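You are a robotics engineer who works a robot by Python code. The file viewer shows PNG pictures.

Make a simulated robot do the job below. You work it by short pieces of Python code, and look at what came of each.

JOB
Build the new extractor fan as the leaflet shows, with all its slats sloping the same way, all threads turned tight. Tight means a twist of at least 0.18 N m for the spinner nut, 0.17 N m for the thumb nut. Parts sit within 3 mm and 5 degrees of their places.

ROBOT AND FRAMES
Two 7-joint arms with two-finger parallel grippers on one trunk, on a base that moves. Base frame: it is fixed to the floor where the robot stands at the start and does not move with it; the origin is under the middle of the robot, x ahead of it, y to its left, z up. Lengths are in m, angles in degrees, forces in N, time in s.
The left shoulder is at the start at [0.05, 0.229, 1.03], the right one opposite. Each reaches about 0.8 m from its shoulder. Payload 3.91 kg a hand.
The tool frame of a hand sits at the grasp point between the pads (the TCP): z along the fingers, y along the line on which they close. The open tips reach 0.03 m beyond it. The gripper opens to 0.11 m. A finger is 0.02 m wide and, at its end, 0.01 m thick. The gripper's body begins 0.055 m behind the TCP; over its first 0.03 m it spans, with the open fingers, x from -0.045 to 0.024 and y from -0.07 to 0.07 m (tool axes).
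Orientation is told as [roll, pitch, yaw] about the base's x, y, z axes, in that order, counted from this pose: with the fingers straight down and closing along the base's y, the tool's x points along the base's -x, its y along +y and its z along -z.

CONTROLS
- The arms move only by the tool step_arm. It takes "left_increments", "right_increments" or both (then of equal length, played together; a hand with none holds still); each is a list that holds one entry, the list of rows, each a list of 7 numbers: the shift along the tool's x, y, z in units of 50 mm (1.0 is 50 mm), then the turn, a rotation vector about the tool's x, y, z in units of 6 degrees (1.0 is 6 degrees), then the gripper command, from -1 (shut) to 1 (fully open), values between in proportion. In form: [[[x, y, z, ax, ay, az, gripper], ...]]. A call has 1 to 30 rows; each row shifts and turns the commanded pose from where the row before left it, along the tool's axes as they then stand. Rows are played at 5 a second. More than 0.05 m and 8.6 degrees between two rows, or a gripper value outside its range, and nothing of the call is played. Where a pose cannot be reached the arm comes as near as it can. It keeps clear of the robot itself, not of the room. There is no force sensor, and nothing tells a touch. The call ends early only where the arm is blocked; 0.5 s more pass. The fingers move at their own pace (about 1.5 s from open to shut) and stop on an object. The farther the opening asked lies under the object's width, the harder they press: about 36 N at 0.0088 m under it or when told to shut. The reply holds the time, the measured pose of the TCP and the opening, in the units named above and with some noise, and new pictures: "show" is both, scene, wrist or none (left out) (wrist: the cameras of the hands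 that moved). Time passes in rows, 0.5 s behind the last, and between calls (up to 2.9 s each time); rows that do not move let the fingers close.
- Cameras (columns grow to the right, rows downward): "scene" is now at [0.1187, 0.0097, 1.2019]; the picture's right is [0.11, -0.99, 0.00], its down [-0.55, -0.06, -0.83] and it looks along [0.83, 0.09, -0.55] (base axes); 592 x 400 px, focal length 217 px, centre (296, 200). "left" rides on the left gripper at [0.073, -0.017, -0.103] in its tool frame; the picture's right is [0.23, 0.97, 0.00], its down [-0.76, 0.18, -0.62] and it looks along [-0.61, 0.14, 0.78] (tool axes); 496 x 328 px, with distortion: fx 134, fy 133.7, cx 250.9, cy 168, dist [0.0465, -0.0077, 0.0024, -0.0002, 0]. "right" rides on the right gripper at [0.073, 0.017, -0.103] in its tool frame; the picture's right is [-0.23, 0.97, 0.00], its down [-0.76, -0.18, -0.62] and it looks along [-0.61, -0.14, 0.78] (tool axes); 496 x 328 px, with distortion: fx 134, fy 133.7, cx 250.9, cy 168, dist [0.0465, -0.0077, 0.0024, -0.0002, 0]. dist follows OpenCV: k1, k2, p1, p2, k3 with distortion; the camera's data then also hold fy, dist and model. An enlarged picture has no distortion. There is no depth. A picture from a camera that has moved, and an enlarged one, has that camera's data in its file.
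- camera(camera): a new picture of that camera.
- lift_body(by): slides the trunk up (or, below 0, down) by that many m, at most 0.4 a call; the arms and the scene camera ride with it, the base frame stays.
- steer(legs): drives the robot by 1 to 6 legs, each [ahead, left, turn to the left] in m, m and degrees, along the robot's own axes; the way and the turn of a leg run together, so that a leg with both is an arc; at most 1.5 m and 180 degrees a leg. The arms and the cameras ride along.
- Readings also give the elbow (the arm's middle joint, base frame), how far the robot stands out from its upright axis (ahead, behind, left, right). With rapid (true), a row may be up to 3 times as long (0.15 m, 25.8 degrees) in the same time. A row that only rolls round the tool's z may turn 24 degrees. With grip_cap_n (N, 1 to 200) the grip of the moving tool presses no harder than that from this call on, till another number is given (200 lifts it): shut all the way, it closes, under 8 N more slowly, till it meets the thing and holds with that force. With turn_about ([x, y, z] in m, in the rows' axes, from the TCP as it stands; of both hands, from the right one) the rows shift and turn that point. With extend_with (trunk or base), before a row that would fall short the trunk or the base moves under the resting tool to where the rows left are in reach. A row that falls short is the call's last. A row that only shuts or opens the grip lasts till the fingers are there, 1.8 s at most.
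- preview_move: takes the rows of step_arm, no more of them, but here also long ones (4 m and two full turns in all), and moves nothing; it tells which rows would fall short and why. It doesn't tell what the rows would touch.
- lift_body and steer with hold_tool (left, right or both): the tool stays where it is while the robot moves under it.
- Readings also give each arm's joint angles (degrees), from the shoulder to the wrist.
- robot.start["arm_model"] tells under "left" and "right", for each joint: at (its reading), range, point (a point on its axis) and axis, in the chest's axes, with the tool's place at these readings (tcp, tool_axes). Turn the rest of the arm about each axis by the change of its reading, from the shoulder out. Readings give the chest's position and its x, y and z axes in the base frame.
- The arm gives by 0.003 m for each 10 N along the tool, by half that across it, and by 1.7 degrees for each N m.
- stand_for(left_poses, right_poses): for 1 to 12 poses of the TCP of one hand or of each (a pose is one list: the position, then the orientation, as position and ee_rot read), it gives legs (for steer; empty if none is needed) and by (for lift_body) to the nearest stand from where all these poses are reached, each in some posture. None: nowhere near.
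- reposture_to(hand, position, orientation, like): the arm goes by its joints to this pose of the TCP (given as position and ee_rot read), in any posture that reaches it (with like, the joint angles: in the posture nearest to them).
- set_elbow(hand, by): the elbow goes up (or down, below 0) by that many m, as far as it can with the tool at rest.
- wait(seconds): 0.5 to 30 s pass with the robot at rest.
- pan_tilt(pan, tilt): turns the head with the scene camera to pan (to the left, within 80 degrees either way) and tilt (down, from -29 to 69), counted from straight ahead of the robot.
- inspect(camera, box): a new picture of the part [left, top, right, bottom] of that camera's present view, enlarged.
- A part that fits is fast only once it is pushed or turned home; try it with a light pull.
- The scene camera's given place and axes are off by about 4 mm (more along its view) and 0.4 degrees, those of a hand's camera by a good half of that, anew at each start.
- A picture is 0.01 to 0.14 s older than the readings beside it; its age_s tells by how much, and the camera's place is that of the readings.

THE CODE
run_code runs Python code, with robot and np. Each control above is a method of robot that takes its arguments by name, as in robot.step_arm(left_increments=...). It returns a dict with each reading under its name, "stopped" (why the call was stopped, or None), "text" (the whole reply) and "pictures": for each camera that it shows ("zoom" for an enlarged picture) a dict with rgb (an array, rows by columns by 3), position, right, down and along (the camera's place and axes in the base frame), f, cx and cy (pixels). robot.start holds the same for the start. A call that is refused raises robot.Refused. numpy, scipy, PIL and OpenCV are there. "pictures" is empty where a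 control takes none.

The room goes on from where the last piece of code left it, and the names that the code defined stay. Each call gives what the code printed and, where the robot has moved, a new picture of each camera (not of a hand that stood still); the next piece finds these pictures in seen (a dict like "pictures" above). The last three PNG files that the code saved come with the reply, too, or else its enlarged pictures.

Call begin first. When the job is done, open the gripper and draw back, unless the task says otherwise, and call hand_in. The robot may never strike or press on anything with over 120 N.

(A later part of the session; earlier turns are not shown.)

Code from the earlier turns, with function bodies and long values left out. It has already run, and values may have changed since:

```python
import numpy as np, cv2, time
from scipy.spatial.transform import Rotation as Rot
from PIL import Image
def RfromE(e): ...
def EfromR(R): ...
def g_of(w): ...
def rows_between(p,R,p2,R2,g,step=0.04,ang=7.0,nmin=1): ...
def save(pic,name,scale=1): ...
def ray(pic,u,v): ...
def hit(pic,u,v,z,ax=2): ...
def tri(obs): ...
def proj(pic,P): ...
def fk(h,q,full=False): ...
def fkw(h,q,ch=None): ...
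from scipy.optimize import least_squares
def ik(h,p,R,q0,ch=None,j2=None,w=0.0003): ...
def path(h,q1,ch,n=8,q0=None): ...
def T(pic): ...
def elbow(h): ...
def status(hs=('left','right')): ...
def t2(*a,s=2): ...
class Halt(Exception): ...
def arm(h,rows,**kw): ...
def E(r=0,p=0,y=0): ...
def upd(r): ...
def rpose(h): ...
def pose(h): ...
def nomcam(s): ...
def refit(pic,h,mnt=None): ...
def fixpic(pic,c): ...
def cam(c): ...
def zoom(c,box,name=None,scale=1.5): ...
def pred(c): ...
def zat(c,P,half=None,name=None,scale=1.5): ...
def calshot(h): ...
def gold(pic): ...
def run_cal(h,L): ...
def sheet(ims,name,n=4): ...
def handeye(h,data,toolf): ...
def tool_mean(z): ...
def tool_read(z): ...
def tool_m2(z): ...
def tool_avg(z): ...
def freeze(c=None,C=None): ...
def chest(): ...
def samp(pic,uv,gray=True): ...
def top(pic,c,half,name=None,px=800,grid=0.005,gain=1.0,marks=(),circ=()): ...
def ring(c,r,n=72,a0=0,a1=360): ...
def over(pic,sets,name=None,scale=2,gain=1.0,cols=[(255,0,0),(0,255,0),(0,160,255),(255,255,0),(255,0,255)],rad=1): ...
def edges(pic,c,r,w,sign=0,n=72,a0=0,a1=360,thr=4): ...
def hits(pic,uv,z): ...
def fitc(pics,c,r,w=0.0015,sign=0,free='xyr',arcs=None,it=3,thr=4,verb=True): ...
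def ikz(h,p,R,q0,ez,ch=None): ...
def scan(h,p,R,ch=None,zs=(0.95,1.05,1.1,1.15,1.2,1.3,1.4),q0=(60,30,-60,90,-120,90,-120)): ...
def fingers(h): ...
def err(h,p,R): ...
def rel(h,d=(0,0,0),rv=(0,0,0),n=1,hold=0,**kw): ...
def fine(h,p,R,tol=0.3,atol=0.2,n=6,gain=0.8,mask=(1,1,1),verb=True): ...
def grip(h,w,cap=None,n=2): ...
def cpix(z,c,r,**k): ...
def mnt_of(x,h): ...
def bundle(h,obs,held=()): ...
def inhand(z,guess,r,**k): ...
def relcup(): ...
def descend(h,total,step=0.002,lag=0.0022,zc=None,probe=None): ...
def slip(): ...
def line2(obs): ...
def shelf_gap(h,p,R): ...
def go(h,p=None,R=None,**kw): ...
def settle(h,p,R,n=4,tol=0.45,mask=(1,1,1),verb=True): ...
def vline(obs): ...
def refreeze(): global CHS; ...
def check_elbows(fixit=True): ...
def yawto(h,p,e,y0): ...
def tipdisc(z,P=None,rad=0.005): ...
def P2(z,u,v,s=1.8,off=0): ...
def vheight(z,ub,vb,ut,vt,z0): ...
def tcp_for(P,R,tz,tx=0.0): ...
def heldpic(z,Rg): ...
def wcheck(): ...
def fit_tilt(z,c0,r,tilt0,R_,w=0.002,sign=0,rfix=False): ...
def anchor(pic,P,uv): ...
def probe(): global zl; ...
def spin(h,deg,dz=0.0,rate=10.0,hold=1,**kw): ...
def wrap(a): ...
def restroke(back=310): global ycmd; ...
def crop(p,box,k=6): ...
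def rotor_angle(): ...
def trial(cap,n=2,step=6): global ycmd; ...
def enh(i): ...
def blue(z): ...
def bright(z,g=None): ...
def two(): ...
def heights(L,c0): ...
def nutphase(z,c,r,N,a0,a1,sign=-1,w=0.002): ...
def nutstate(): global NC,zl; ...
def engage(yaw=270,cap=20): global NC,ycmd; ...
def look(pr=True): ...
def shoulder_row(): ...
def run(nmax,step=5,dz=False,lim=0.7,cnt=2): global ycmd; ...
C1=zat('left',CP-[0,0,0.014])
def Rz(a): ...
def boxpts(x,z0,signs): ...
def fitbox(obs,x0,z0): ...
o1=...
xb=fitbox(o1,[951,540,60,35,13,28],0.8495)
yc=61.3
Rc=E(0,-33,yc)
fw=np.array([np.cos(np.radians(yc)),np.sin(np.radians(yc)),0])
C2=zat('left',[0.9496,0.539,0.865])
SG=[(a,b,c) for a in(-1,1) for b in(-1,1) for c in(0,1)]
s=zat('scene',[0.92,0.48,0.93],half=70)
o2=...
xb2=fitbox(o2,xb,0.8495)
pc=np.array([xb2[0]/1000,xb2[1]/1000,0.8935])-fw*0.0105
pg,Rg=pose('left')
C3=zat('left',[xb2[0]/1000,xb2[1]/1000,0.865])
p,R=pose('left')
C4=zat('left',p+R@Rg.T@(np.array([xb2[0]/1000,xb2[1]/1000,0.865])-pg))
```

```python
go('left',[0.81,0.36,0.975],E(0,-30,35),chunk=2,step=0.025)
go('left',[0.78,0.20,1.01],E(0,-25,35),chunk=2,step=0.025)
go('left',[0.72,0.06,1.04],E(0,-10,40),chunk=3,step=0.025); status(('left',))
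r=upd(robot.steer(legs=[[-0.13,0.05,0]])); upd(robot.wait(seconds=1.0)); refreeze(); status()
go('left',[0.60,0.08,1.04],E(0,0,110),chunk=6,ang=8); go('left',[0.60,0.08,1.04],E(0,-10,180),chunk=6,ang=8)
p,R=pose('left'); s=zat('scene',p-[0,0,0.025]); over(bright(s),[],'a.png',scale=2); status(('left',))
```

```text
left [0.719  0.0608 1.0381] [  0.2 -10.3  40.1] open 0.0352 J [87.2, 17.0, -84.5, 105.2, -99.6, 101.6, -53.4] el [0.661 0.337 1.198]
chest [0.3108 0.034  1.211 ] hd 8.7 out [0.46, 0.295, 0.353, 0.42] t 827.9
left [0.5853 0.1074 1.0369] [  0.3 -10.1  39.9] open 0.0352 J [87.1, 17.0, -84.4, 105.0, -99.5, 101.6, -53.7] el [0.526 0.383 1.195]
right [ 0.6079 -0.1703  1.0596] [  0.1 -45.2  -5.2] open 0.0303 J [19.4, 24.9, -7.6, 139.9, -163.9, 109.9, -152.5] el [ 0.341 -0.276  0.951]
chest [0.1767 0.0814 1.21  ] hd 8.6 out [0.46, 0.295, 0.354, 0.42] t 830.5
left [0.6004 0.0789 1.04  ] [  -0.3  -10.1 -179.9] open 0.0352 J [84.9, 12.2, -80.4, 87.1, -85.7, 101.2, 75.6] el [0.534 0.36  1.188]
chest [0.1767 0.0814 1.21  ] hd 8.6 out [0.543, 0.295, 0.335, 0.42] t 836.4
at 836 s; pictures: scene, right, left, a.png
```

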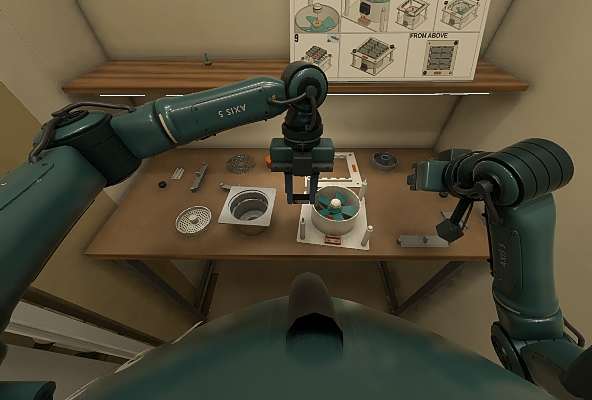

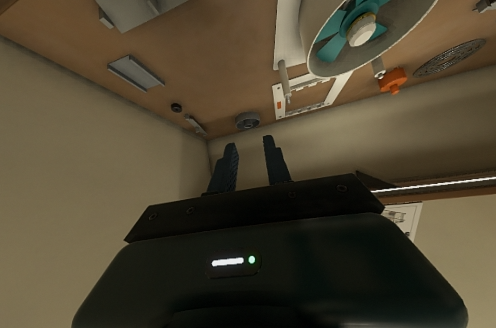

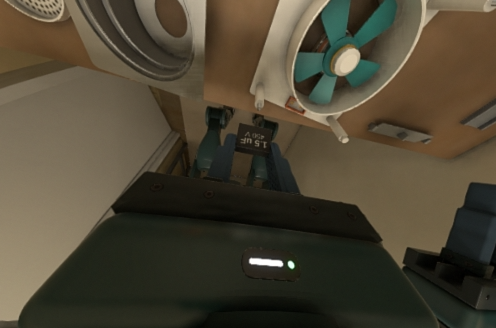

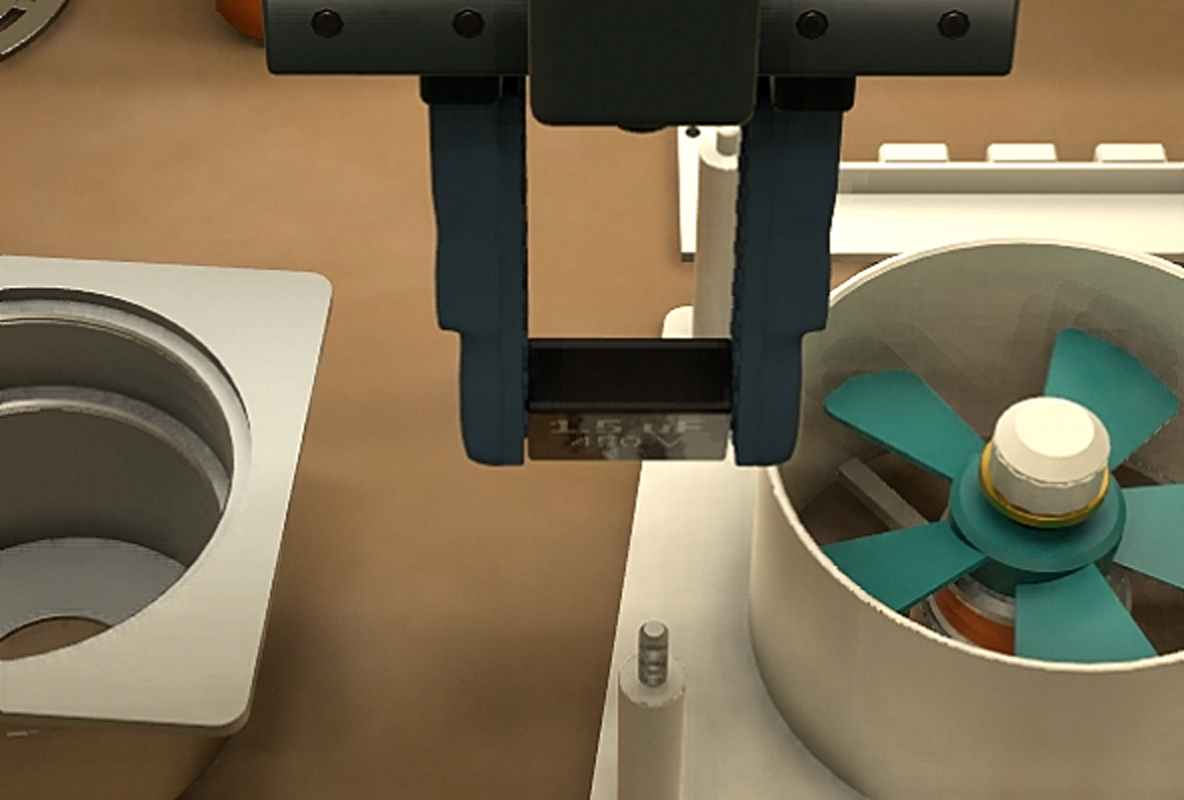

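```python
import inspect as _i
status('lr') if False else None
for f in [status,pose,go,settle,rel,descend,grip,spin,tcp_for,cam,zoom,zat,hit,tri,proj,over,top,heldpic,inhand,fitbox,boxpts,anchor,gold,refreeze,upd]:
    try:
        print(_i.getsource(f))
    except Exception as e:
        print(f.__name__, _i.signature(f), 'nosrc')
```

```text
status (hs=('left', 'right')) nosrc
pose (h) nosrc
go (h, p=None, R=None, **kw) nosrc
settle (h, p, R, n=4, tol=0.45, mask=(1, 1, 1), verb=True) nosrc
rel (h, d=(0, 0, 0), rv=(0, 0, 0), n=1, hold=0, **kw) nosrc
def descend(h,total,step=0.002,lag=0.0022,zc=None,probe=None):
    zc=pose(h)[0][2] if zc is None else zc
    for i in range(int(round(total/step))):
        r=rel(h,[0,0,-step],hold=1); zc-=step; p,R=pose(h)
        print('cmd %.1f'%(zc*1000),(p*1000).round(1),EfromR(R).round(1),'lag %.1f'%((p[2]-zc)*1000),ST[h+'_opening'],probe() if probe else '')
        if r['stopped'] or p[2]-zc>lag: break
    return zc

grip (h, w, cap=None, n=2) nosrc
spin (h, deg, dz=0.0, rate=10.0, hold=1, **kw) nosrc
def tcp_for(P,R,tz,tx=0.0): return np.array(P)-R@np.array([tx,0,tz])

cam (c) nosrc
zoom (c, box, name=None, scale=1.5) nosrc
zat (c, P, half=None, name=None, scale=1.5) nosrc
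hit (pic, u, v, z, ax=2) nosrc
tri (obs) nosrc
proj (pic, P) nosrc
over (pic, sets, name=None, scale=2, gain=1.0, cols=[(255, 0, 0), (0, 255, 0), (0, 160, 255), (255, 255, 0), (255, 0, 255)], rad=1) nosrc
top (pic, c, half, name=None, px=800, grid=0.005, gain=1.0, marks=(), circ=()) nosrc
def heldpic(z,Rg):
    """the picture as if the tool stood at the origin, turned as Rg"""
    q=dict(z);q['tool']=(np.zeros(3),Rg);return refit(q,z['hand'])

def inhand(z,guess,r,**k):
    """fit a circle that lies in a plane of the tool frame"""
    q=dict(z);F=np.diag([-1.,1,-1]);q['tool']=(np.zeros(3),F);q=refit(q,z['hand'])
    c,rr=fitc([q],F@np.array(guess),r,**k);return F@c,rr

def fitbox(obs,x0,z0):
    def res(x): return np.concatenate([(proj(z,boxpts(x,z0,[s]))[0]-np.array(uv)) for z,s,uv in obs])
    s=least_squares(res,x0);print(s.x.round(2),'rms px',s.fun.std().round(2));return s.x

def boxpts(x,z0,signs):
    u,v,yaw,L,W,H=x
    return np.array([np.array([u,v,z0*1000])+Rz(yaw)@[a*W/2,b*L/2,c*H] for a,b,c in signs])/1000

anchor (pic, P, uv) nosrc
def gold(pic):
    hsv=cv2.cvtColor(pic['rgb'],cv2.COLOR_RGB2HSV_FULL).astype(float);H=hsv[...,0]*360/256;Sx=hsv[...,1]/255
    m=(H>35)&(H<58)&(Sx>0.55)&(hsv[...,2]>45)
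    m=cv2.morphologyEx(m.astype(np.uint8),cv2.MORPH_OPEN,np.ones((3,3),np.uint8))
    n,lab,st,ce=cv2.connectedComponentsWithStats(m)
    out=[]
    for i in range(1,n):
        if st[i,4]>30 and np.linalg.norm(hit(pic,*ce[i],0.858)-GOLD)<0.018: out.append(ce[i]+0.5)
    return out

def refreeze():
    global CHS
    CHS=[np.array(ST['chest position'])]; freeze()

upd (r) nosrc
at 836 s; pictures: none, as the robot has not moved
```

```python
import os
print(os.getcwd(), os.listdir('.')[:80])
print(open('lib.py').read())
status()
```

```text
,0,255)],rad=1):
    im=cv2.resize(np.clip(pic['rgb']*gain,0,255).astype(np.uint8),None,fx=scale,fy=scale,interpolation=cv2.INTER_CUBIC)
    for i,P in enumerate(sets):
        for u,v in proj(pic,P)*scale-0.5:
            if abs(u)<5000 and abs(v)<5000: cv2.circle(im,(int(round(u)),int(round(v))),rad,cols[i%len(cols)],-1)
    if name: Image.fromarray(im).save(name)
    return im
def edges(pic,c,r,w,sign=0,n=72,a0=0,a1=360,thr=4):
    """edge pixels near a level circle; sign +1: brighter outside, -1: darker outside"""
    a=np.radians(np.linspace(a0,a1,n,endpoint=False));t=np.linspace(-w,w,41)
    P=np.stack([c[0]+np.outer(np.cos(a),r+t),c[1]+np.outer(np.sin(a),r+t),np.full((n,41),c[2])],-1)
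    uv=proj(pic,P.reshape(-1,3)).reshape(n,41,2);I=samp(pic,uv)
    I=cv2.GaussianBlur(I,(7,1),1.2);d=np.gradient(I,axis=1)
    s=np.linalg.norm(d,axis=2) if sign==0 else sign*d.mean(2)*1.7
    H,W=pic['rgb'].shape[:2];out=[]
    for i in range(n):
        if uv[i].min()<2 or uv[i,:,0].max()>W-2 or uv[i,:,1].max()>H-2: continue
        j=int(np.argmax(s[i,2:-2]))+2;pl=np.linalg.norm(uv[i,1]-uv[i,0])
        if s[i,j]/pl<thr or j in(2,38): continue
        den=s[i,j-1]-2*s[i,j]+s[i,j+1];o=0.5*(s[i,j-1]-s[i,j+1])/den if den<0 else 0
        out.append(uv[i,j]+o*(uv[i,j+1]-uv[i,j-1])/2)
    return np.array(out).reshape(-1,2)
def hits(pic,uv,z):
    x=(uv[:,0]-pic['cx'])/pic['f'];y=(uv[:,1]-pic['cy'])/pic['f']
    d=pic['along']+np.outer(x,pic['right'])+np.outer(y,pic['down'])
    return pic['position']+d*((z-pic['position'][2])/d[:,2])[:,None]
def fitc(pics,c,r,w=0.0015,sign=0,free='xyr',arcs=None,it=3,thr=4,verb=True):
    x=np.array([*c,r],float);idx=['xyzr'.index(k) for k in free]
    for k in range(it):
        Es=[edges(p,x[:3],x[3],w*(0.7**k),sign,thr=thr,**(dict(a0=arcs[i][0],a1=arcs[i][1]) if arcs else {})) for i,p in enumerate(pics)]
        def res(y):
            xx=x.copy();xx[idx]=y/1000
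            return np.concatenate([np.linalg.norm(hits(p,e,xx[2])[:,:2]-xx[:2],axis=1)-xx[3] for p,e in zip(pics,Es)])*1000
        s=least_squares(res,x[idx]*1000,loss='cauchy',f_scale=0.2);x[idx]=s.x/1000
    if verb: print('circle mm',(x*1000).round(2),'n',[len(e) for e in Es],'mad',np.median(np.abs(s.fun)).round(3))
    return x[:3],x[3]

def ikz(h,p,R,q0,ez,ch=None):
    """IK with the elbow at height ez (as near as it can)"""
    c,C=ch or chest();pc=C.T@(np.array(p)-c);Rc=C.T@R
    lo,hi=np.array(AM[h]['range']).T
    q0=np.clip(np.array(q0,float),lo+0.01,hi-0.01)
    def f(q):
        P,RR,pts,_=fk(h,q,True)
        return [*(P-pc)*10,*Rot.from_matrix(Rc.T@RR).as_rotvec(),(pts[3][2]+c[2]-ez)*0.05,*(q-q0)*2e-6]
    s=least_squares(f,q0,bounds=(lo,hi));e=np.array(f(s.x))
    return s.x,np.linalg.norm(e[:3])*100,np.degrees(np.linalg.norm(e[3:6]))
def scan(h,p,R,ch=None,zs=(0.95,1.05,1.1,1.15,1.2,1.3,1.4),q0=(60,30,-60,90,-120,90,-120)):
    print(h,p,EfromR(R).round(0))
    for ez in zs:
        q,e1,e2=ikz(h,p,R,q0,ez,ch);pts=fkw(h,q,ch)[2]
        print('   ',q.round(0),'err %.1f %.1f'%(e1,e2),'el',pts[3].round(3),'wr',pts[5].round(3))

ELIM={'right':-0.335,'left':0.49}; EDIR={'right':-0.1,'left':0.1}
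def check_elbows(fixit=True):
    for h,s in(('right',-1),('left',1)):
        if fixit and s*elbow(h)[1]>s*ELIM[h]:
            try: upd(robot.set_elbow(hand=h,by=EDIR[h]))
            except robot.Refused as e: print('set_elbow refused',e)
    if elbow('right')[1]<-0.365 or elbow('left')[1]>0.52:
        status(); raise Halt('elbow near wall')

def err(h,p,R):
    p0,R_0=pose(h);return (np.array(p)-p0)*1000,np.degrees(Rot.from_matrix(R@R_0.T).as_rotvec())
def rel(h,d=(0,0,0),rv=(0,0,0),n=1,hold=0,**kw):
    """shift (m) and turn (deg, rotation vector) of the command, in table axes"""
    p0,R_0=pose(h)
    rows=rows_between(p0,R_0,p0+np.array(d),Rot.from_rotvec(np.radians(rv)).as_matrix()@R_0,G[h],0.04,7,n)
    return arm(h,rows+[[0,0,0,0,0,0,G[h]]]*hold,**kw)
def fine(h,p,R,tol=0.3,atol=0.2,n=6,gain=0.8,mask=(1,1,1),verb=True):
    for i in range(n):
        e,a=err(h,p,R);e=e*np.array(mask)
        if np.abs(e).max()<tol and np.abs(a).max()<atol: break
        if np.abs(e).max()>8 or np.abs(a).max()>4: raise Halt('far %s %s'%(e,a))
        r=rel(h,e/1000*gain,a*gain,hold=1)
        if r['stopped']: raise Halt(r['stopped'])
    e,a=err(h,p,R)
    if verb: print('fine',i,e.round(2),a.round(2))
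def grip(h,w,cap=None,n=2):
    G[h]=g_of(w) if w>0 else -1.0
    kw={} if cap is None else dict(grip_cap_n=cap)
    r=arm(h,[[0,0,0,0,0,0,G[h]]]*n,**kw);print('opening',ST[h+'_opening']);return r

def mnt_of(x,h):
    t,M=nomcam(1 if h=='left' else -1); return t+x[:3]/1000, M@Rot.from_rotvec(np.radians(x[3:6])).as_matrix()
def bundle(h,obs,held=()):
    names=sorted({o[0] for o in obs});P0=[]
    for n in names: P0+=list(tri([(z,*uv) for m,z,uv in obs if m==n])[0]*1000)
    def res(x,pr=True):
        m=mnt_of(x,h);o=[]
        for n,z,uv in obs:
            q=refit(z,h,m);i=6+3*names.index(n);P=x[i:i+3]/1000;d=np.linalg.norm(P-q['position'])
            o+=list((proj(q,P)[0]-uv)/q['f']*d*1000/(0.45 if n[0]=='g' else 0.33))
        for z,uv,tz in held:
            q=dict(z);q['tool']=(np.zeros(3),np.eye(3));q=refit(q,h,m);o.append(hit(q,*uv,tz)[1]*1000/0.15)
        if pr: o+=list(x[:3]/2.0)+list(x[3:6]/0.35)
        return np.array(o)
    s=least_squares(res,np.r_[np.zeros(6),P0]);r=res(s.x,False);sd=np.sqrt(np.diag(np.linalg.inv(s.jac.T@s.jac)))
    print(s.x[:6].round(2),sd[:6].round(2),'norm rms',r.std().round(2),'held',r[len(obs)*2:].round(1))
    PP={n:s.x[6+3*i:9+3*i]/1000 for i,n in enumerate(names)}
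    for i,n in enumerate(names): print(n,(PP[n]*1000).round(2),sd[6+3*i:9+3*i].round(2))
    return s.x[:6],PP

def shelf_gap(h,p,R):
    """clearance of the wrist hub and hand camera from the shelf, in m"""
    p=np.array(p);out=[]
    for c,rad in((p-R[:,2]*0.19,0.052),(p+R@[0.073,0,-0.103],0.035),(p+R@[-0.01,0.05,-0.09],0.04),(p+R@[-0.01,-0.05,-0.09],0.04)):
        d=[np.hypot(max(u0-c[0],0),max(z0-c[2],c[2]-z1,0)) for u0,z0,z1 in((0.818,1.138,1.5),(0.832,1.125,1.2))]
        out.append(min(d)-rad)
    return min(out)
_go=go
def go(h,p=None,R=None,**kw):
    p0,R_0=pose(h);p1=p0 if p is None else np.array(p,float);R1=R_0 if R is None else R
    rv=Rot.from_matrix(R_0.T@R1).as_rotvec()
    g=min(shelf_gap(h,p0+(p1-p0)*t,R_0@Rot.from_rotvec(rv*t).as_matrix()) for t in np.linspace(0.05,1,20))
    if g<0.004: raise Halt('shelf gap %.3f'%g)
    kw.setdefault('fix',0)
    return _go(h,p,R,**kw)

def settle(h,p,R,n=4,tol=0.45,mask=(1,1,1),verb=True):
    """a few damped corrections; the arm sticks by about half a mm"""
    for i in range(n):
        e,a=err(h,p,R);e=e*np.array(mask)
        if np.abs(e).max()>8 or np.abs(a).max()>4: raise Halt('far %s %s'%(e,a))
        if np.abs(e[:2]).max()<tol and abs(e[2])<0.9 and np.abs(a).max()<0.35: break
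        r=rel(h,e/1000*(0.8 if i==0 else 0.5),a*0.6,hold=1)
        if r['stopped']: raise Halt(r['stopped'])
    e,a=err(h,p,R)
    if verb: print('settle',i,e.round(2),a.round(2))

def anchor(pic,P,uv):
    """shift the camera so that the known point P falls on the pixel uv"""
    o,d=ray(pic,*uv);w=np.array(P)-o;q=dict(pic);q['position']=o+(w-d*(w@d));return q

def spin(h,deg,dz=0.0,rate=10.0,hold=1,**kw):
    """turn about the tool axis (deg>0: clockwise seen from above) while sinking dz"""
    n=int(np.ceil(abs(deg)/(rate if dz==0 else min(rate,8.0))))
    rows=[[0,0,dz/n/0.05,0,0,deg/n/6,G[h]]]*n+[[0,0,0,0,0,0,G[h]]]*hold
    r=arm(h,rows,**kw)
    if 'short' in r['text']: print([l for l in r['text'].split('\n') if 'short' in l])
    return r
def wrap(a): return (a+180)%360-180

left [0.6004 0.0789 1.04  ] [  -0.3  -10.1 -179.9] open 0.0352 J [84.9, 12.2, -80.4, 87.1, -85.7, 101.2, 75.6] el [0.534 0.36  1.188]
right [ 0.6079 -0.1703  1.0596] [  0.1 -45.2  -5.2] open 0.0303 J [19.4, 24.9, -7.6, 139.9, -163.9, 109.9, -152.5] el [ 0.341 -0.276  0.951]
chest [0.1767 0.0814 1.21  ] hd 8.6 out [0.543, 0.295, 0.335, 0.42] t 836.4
at 836 s; pictures: none, as the robot has not moved
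```

```python
s=open('lib.py').read()
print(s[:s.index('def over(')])
S0=cam('scene'); Image.fromarray(cv2.resize(S0['rgb'],None,fx=2,fy=2,interpolation=cv2.INTER_CUBIC)).save('s0.png')
print(pg,EfromR(Rg),xb2)
```

```text
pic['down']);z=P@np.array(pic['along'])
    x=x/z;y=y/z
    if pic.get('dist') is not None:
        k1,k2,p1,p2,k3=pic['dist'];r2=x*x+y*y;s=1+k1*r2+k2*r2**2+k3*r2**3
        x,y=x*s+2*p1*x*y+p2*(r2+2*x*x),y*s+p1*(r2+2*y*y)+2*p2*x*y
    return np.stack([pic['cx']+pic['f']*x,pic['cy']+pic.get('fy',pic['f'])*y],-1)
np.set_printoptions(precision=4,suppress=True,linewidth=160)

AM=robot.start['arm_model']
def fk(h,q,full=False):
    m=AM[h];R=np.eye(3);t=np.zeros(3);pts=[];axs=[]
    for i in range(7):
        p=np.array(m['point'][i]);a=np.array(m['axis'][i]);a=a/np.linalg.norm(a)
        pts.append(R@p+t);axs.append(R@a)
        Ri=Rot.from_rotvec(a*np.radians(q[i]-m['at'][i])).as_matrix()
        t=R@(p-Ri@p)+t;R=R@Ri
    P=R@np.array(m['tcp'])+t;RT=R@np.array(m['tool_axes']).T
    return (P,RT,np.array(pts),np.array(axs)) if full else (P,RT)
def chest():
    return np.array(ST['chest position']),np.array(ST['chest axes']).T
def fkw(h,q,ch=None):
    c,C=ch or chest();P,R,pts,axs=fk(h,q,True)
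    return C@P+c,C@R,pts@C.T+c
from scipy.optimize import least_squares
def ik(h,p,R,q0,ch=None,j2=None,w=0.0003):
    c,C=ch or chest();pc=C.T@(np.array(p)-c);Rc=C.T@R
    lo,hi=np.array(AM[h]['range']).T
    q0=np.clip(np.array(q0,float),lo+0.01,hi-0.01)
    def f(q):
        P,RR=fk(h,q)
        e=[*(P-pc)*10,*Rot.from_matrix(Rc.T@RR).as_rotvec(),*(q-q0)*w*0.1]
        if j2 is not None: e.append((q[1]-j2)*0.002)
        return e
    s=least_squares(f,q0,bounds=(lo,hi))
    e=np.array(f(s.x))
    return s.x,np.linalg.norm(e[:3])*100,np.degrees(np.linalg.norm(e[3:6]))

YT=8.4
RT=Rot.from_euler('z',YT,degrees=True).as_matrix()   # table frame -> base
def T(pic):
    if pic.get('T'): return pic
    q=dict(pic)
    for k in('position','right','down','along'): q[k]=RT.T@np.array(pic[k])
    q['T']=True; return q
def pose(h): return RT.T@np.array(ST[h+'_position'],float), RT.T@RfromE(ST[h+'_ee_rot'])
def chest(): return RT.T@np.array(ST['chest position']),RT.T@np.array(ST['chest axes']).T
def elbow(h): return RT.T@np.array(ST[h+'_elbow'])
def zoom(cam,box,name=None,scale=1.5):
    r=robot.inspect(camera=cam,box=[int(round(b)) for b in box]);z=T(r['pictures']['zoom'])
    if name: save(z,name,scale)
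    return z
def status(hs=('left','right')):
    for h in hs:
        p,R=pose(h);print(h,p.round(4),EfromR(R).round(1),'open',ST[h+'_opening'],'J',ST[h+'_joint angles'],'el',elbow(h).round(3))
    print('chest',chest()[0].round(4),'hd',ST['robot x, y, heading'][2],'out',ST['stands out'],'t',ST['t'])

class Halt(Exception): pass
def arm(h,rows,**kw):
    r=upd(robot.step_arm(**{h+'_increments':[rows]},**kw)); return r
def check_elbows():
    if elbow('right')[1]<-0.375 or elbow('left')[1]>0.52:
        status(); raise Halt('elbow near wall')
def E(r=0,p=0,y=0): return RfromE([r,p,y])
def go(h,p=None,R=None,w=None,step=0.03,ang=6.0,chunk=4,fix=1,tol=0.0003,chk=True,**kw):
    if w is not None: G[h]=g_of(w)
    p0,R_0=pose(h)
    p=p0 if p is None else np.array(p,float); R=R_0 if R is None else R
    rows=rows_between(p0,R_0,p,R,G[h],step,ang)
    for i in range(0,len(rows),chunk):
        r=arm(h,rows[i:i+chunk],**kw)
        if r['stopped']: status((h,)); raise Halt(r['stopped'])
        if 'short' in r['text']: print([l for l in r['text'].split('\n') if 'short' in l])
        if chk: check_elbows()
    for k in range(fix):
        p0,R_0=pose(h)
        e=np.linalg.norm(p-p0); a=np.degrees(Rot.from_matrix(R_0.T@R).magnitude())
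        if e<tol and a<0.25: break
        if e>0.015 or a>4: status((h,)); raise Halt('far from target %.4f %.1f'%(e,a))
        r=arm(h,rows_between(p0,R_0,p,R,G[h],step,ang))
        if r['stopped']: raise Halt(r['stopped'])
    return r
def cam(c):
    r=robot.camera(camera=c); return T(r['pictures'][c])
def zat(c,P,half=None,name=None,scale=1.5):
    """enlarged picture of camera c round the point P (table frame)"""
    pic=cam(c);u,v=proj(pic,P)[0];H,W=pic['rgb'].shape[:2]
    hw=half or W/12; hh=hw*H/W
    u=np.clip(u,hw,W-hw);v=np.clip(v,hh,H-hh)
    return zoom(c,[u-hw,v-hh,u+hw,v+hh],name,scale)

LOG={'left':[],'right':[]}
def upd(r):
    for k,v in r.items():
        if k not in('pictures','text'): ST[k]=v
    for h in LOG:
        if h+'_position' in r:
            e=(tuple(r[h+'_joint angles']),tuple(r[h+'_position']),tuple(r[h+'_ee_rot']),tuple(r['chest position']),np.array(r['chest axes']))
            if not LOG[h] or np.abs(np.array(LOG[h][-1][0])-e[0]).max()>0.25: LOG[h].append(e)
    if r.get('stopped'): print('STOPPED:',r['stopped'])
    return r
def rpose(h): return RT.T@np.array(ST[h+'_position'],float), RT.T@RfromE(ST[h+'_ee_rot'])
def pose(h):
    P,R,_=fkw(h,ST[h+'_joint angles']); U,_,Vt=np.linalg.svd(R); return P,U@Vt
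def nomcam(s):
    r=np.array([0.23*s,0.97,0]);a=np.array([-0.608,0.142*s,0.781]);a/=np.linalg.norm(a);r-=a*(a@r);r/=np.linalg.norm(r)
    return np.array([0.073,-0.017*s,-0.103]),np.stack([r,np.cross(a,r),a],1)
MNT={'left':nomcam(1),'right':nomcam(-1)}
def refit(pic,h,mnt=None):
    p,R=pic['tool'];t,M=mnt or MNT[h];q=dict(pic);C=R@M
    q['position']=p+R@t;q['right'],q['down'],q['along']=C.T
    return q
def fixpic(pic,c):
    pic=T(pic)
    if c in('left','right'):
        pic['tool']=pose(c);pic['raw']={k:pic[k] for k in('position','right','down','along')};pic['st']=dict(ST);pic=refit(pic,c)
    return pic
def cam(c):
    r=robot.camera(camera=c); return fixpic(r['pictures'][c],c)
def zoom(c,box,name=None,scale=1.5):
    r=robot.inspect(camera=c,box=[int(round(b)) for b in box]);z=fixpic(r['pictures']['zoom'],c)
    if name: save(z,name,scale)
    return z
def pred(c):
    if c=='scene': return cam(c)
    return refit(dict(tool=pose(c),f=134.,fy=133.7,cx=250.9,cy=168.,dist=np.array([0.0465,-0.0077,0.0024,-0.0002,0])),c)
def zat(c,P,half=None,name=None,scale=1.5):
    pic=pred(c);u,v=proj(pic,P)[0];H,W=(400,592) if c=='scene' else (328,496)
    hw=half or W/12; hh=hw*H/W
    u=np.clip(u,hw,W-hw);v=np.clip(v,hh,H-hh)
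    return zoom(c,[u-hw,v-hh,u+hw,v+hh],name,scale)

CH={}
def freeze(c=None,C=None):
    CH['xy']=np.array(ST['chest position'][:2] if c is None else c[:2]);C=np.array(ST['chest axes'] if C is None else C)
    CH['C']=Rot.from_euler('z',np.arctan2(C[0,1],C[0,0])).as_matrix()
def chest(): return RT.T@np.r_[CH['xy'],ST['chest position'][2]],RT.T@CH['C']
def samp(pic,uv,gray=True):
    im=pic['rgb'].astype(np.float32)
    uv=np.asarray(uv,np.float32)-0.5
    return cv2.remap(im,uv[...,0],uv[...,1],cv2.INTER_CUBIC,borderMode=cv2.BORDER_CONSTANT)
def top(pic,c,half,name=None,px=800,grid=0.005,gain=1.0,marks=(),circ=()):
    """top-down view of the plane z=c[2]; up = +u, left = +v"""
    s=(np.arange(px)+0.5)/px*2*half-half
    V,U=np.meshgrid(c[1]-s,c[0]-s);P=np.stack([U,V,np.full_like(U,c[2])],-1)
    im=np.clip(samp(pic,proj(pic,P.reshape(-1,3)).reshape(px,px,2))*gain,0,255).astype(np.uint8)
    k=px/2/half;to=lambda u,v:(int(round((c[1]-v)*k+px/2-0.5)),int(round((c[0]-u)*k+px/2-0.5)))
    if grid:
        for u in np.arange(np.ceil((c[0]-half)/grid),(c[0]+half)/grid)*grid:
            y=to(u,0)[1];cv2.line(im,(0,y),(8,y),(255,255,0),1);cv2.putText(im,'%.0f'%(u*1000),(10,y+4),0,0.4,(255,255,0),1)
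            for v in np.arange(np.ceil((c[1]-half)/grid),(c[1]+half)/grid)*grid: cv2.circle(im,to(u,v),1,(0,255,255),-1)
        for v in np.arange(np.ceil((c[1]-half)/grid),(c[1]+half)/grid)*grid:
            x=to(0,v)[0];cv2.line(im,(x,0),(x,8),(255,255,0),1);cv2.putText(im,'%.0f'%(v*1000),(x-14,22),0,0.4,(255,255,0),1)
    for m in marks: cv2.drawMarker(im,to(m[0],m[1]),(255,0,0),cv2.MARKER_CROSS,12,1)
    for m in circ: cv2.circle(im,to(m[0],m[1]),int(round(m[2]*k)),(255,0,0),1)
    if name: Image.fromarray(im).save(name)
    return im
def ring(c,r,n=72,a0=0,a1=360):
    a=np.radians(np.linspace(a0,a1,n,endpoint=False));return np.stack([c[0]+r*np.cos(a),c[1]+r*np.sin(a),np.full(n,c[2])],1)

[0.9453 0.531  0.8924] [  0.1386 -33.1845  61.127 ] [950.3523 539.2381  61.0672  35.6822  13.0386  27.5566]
at 836 s; pictures: s0.png
```

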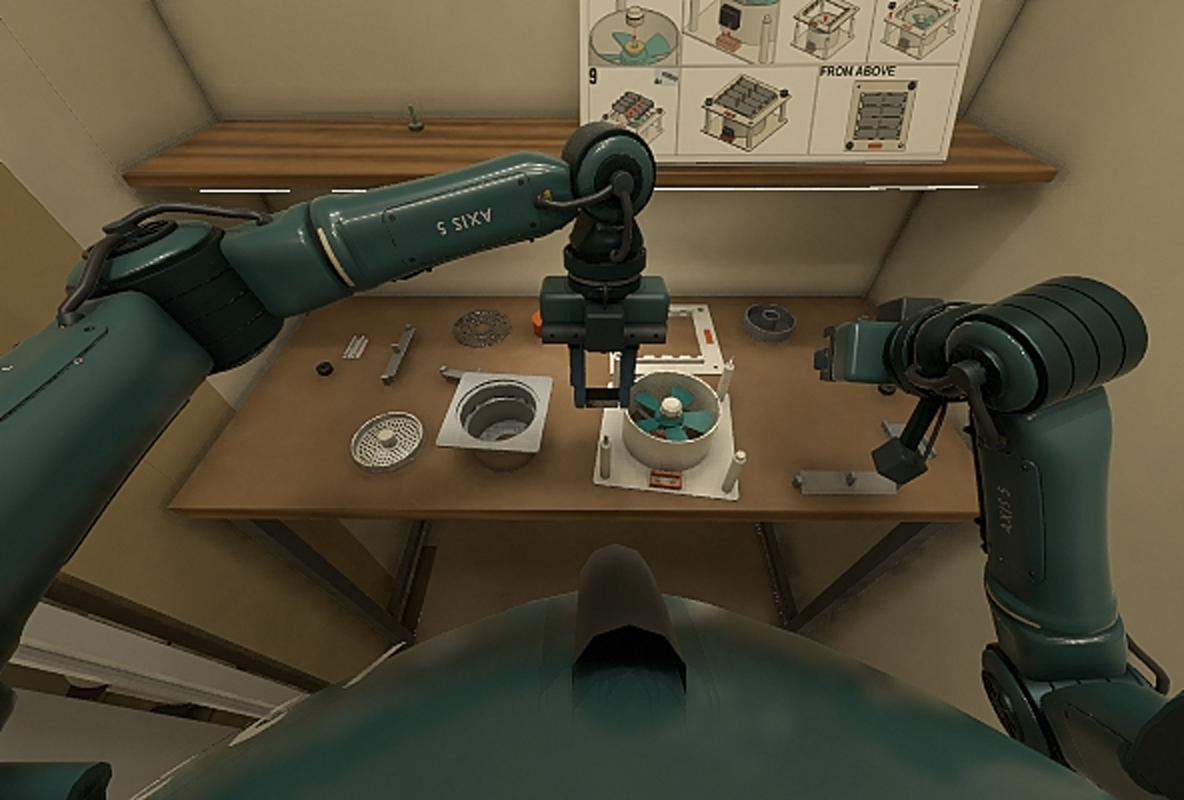

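```python
z1=zat('scene',(0.60,-0.01,0.87),half=45,name='a.png')
z2=zoom('scene',[335,0,395,40],'b.png')
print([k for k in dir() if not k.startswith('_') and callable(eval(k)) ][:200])
```

```text
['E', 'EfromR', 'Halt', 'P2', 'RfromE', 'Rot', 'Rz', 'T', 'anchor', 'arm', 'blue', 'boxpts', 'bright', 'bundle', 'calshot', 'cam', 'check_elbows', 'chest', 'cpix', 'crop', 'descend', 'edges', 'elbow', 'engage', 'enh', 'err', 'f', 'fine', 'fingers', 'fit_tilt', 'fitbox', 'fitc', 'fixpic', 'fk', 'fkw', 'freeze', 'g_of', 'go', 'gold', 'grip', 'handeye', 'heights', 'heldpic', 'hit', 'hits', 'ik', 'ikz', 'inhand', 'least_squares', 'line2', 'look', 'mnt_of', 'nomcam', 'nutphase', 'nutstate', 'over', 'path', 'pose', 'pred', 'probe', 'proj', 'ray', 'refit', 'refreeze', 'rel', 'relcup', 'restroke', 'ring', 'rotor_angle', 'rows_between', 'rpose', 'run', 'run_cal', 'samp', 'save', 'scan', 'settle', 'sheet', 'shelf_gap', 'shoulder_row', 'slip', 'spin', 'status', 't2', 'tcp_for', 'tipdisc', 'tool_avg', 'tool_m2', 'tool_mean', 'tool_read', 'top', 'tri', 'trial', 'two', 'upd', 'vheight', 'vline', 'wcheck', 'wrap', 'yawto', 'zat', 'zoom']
at 836 s; pictures: a.png, b.png
```

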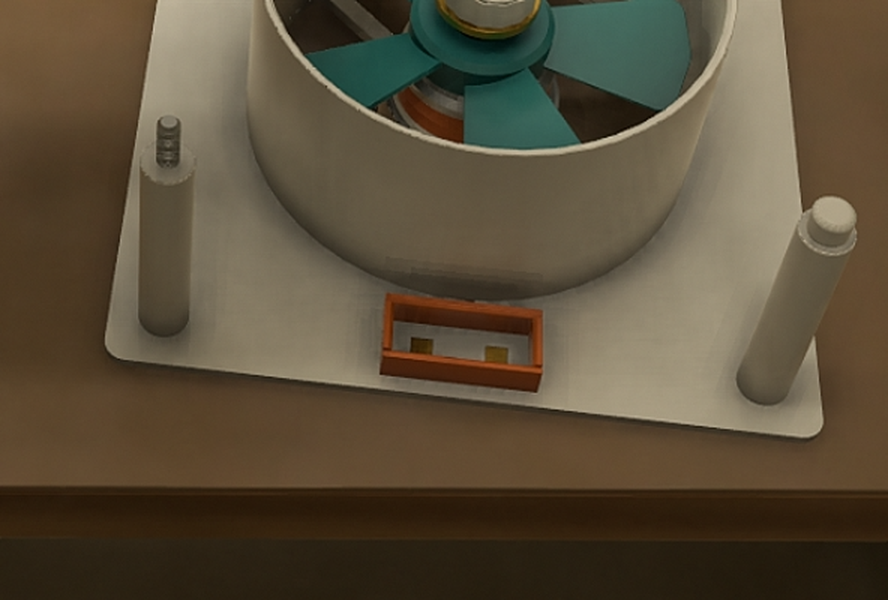

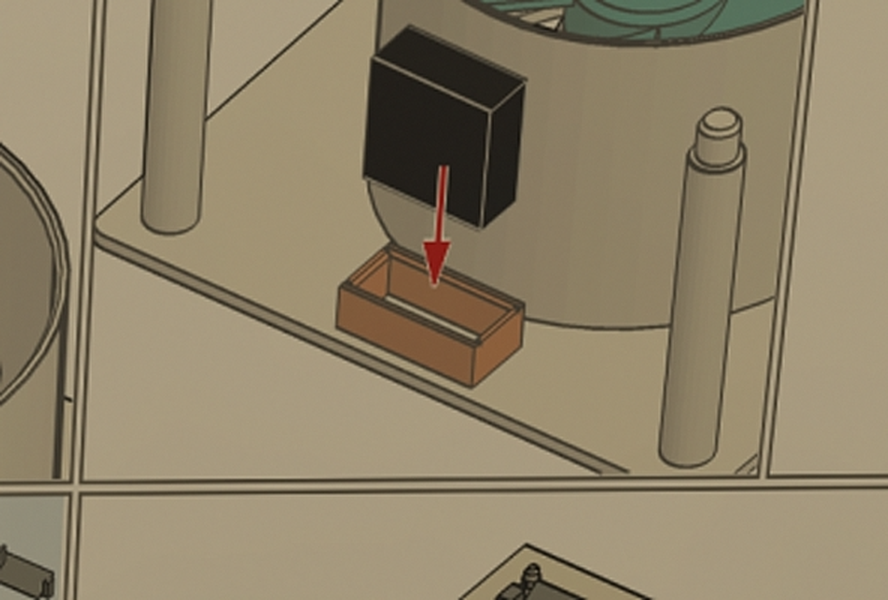

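```python
go('left',(0.60,0.079,1.03),E(0,-10,110)); status(('left',))
go('left',(0.59,0.06,1.01),E(0,-15,40)); status(('left',))
go('left',(0.57,0.02,0.99),E(0,-33.2,-5)); status(('left',))
L=cam('left'); Image.fromarray(cv2.resize(L['rgb'],None,fx=2,fy=2,interpolation=cv2.INTER_CUBIC)).save('a.png')
```

```text
left [0.6    0.0787 1.031 ] [ -0.2 -10.  109.8] open 0.0352 J [91.3, 8.7, -90.1, 88.2, -87.3, 100.0, 9.2] el [0.536 0.34  1.218]
chest [0.1767 0.0814 1.21  ] hd 8.6 out [0.494, 0.295, 0.307, 0.42] t 839.9
left [0.5911 0.0606 1.01  ] [ -0.  -14.8  40.2] open 0.0352 J [92.9, 6.7, -95.9, 97.5, -99.1, 93.8, -49.2] el [0.539 0.327 1.223]
chest [0.1767 0.0814 1.21  ] hd 8.6 out [0.46, 0.295, 0.295, 0.42] t 843.6
left [0.5693 0.0203 0.989 ] [  0.3 -33.1  -5.2] open 0.0352 J [96.6, 2.6, -106.9, 111.8, -122.4, 82.2, -69.7] el [0.536 0.306 1.238]
chest [0.1767 0.0814 1.21  ] hd 8.6 out [0.46, 0.295, 0.295, 0.42] t 846.5
at 847 s; pictures: scene, left, a.png
```

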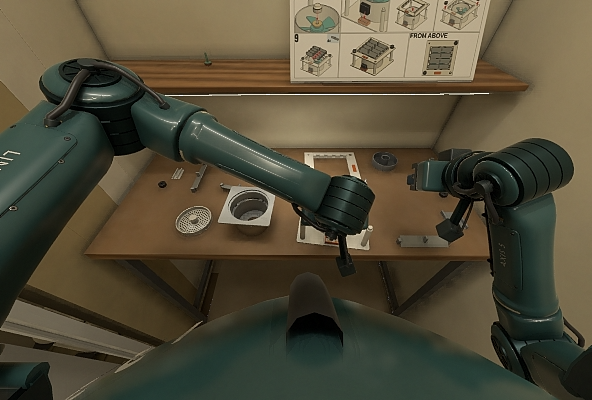

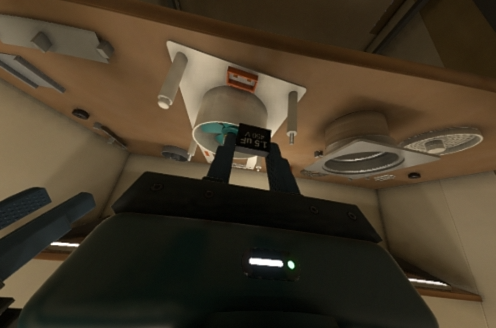

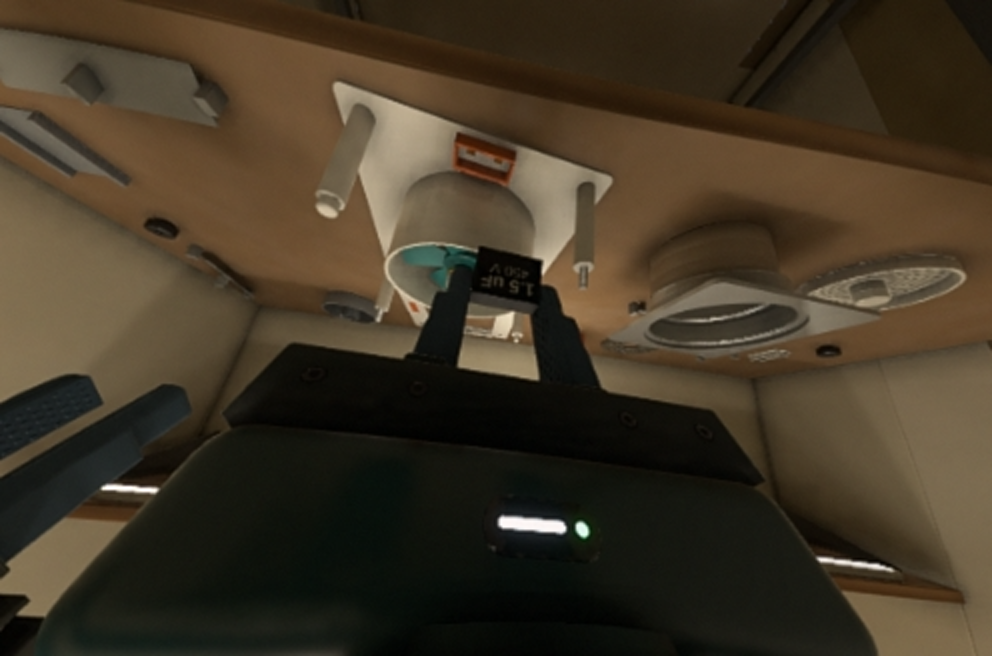

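```python
K1=zat('left',(0.596,-0.005,0.858),half=42,name='a.png')
K1w=zat('left',(0.61,-0.005,0.875),half=90,name='c.png')
p,R=pose('left')
capT=Rg.T@(np.array([xb2[0],xb2[1],849.5])/1000-pg); print('cap bottom centre in tool',capT*1000)
K2=zat('left',p+R@capT+[0,0,0.014],half=42,name='b.png')
print(K1['rgb'].shape)
```

```text
cap bottom centre in tool [15.3497 -0.5761 41.1894]
(324, 496, 3)
at 847 s; pictures: a.png, c.png, b.png
```

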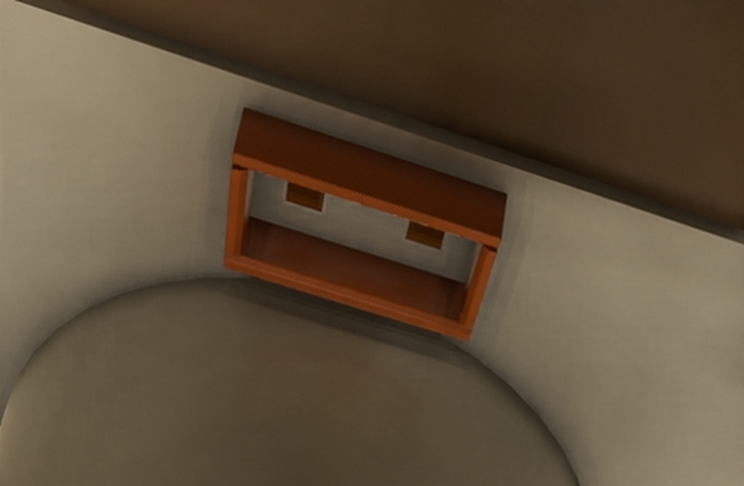

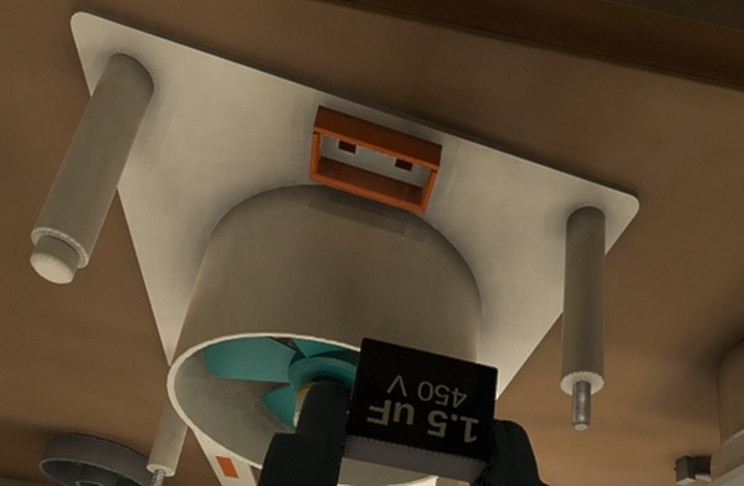

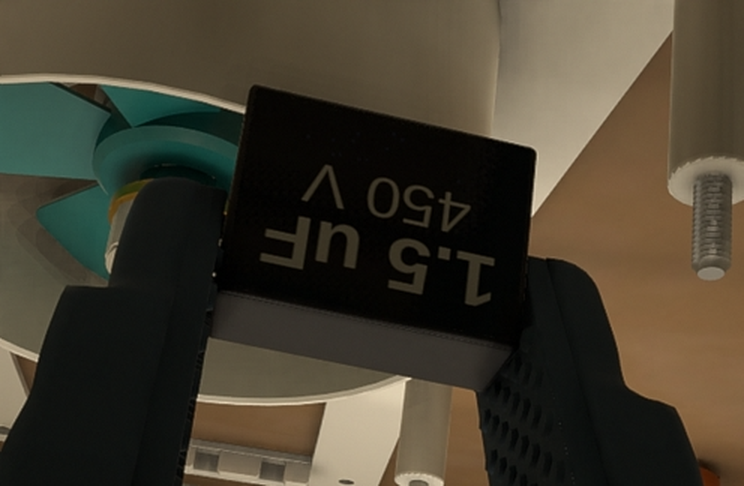

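```python
print(SG)
def capcorners(p,R,x=None):
    P=boxpts(xb2 if x is None else x,0.8495,[(a,b,c) for a in(-1,1) for b in(-1,1) for c in(0,1)])
    return (R@Rg.T@(P-pg).T).T+p
over(K2,[capcorners(*K2['tool'])],'b.png',scale=2,gain=2.0,rad=3)
go('left',(0.575,-0.002,0.945),E(0,-33.2,-8)); status(('left',))
K3=zat('left',(0.596,-0.005,0.858),half=42,name=None); save(K3,'a.png',2)
K3w=zat('left',(0.61,-0.005,0.875),half=110,name='c.png')
```

```text
[(-1, -1, 0), (-1, -1, 1), (-1, 1, 0), (-1, 1, 1), (1, -1, 0), (1, -1, 1), (1, 1, 0), (1, 1, 1)]
left [ 0.5749 -0.0015  0.9473] [ -0.1 -33.1  -7.7] open 0.0352 J [92.0, -1.2, -110.9, 105.8, -127.4, 77.7, -70.8] el [0.536 0.288 1.213]
chest [0.1767 0.0814 1.21  ] hd 8.6 out [0.46, 0.295, 0.295, 0.42] t 847.4
at 847 s; pictures: scene, left, b.png, a.png, c.png
```

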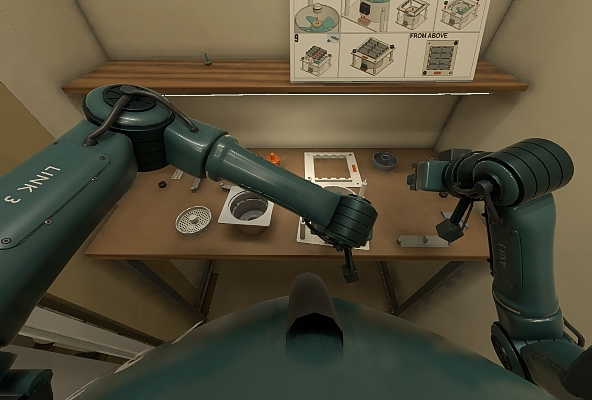

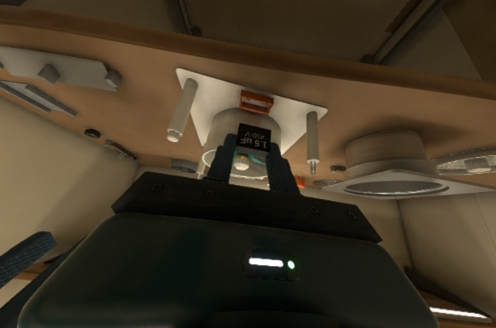

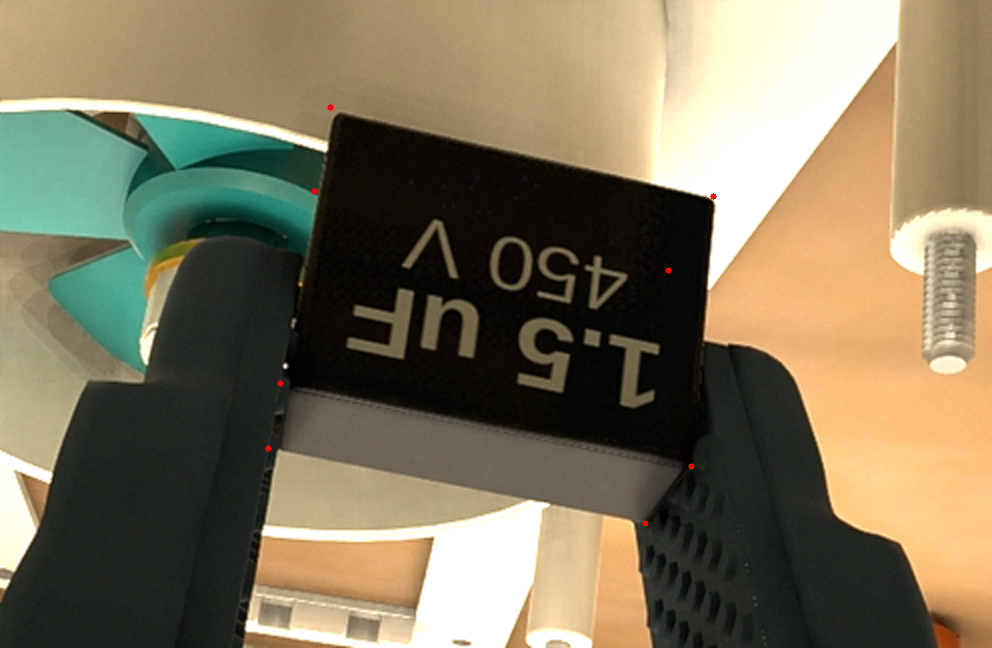

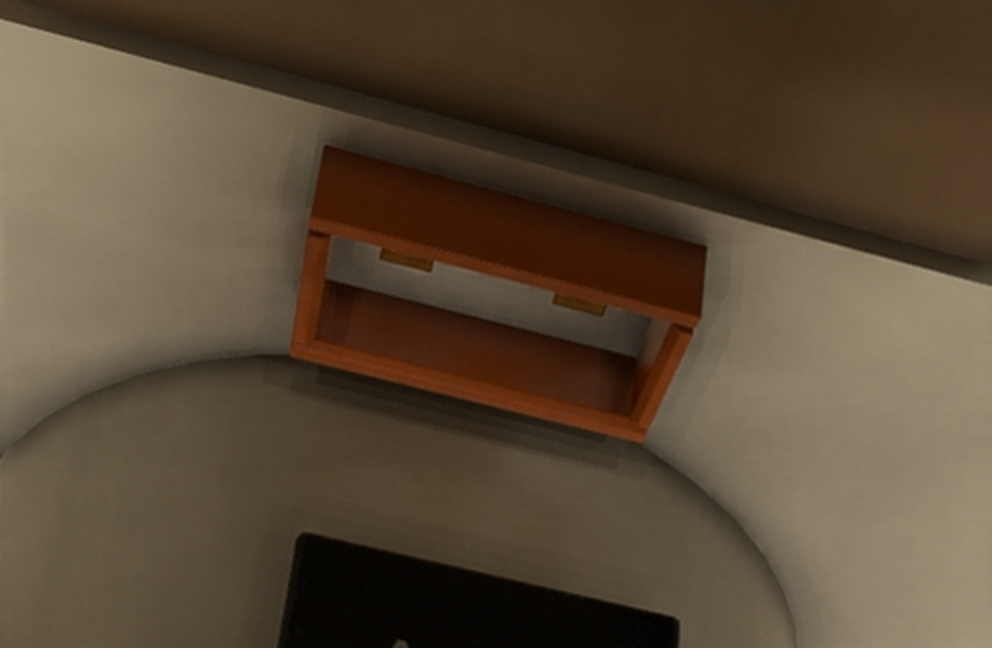

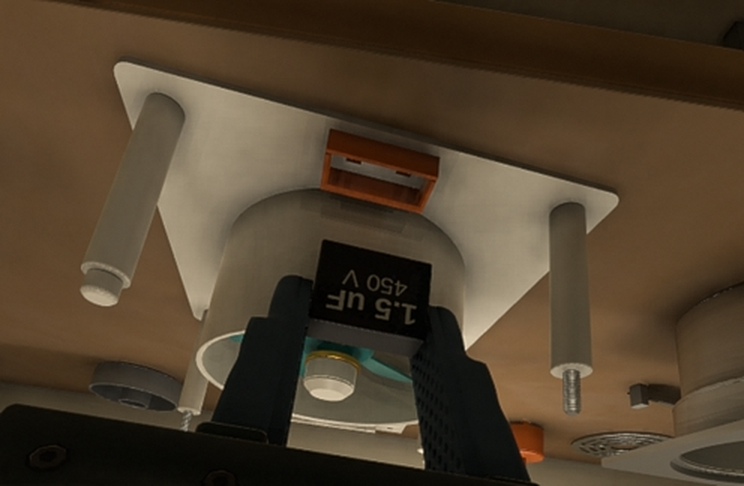

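```python
ob=[(K1,(-1,-1,0),np.array([245,107])/1.5),(K1,(-1,1,0),np.array([507,194])/1.5),(K1,(-1,-1,1),np.array([233,153])/1.5),(K1,(-1,1,1),np.array([502,239])/1.5),(K1,(1,-1,1),np.array([223,266])/1.5),(K1,(1,1,1),np.array([469,341])/1.5),
(K3,(-1,-1,0),np.array([325,146])/2),(K3,(-1,1,0),np.array([707,246])/2),(K3,(-1,-1,1),np.array([311,217])/2),(K3,(-1,1,1),np.array([702,315])/2),(K3,(1,-1,1),np.array([290,356])/2),(K3,(1,1,1),np.array([643,443])/2)]
for z0 in (0.849,0.851,0.852,0.853,0.855):
    print(z0,end=' ');xs=fitbox(ob,[596,-5,-8,42,19,10],z0)
xs=fitbox(ob,[596,-5,-8,42,19,10],0.852)
over(K3,[boxpts(xs,0.852,SG)],'a.png',2,1.5,rad=3)
over(K1,[boxpts(xs,0.852,SG)],'b.png',2,1.5,rad=3);
```

```text
0.849 [598.18  -6.05  -7.49  42.33  19.92   9.8 ] rms px 0.89
0.851 [596.53  -5.94  -7.49  41.83  19.74   9.56] rms px 1.13
0.852 [595.7   -5.89  -7.49  41.59  19.66   9.45] rms px 1.33
0.853 [594.87  -5.84  -7.49  41.34  19.57   9.33] rms px 1.57
0.855 [593.22  -5.73  -7.49  40.84  19.4    9.09] rms px 2.1
[595.7   -5.89  -7.49  41.59  19.66   9.45] rms px 1.33
at 847 s; pictures: a.png, b.png
```

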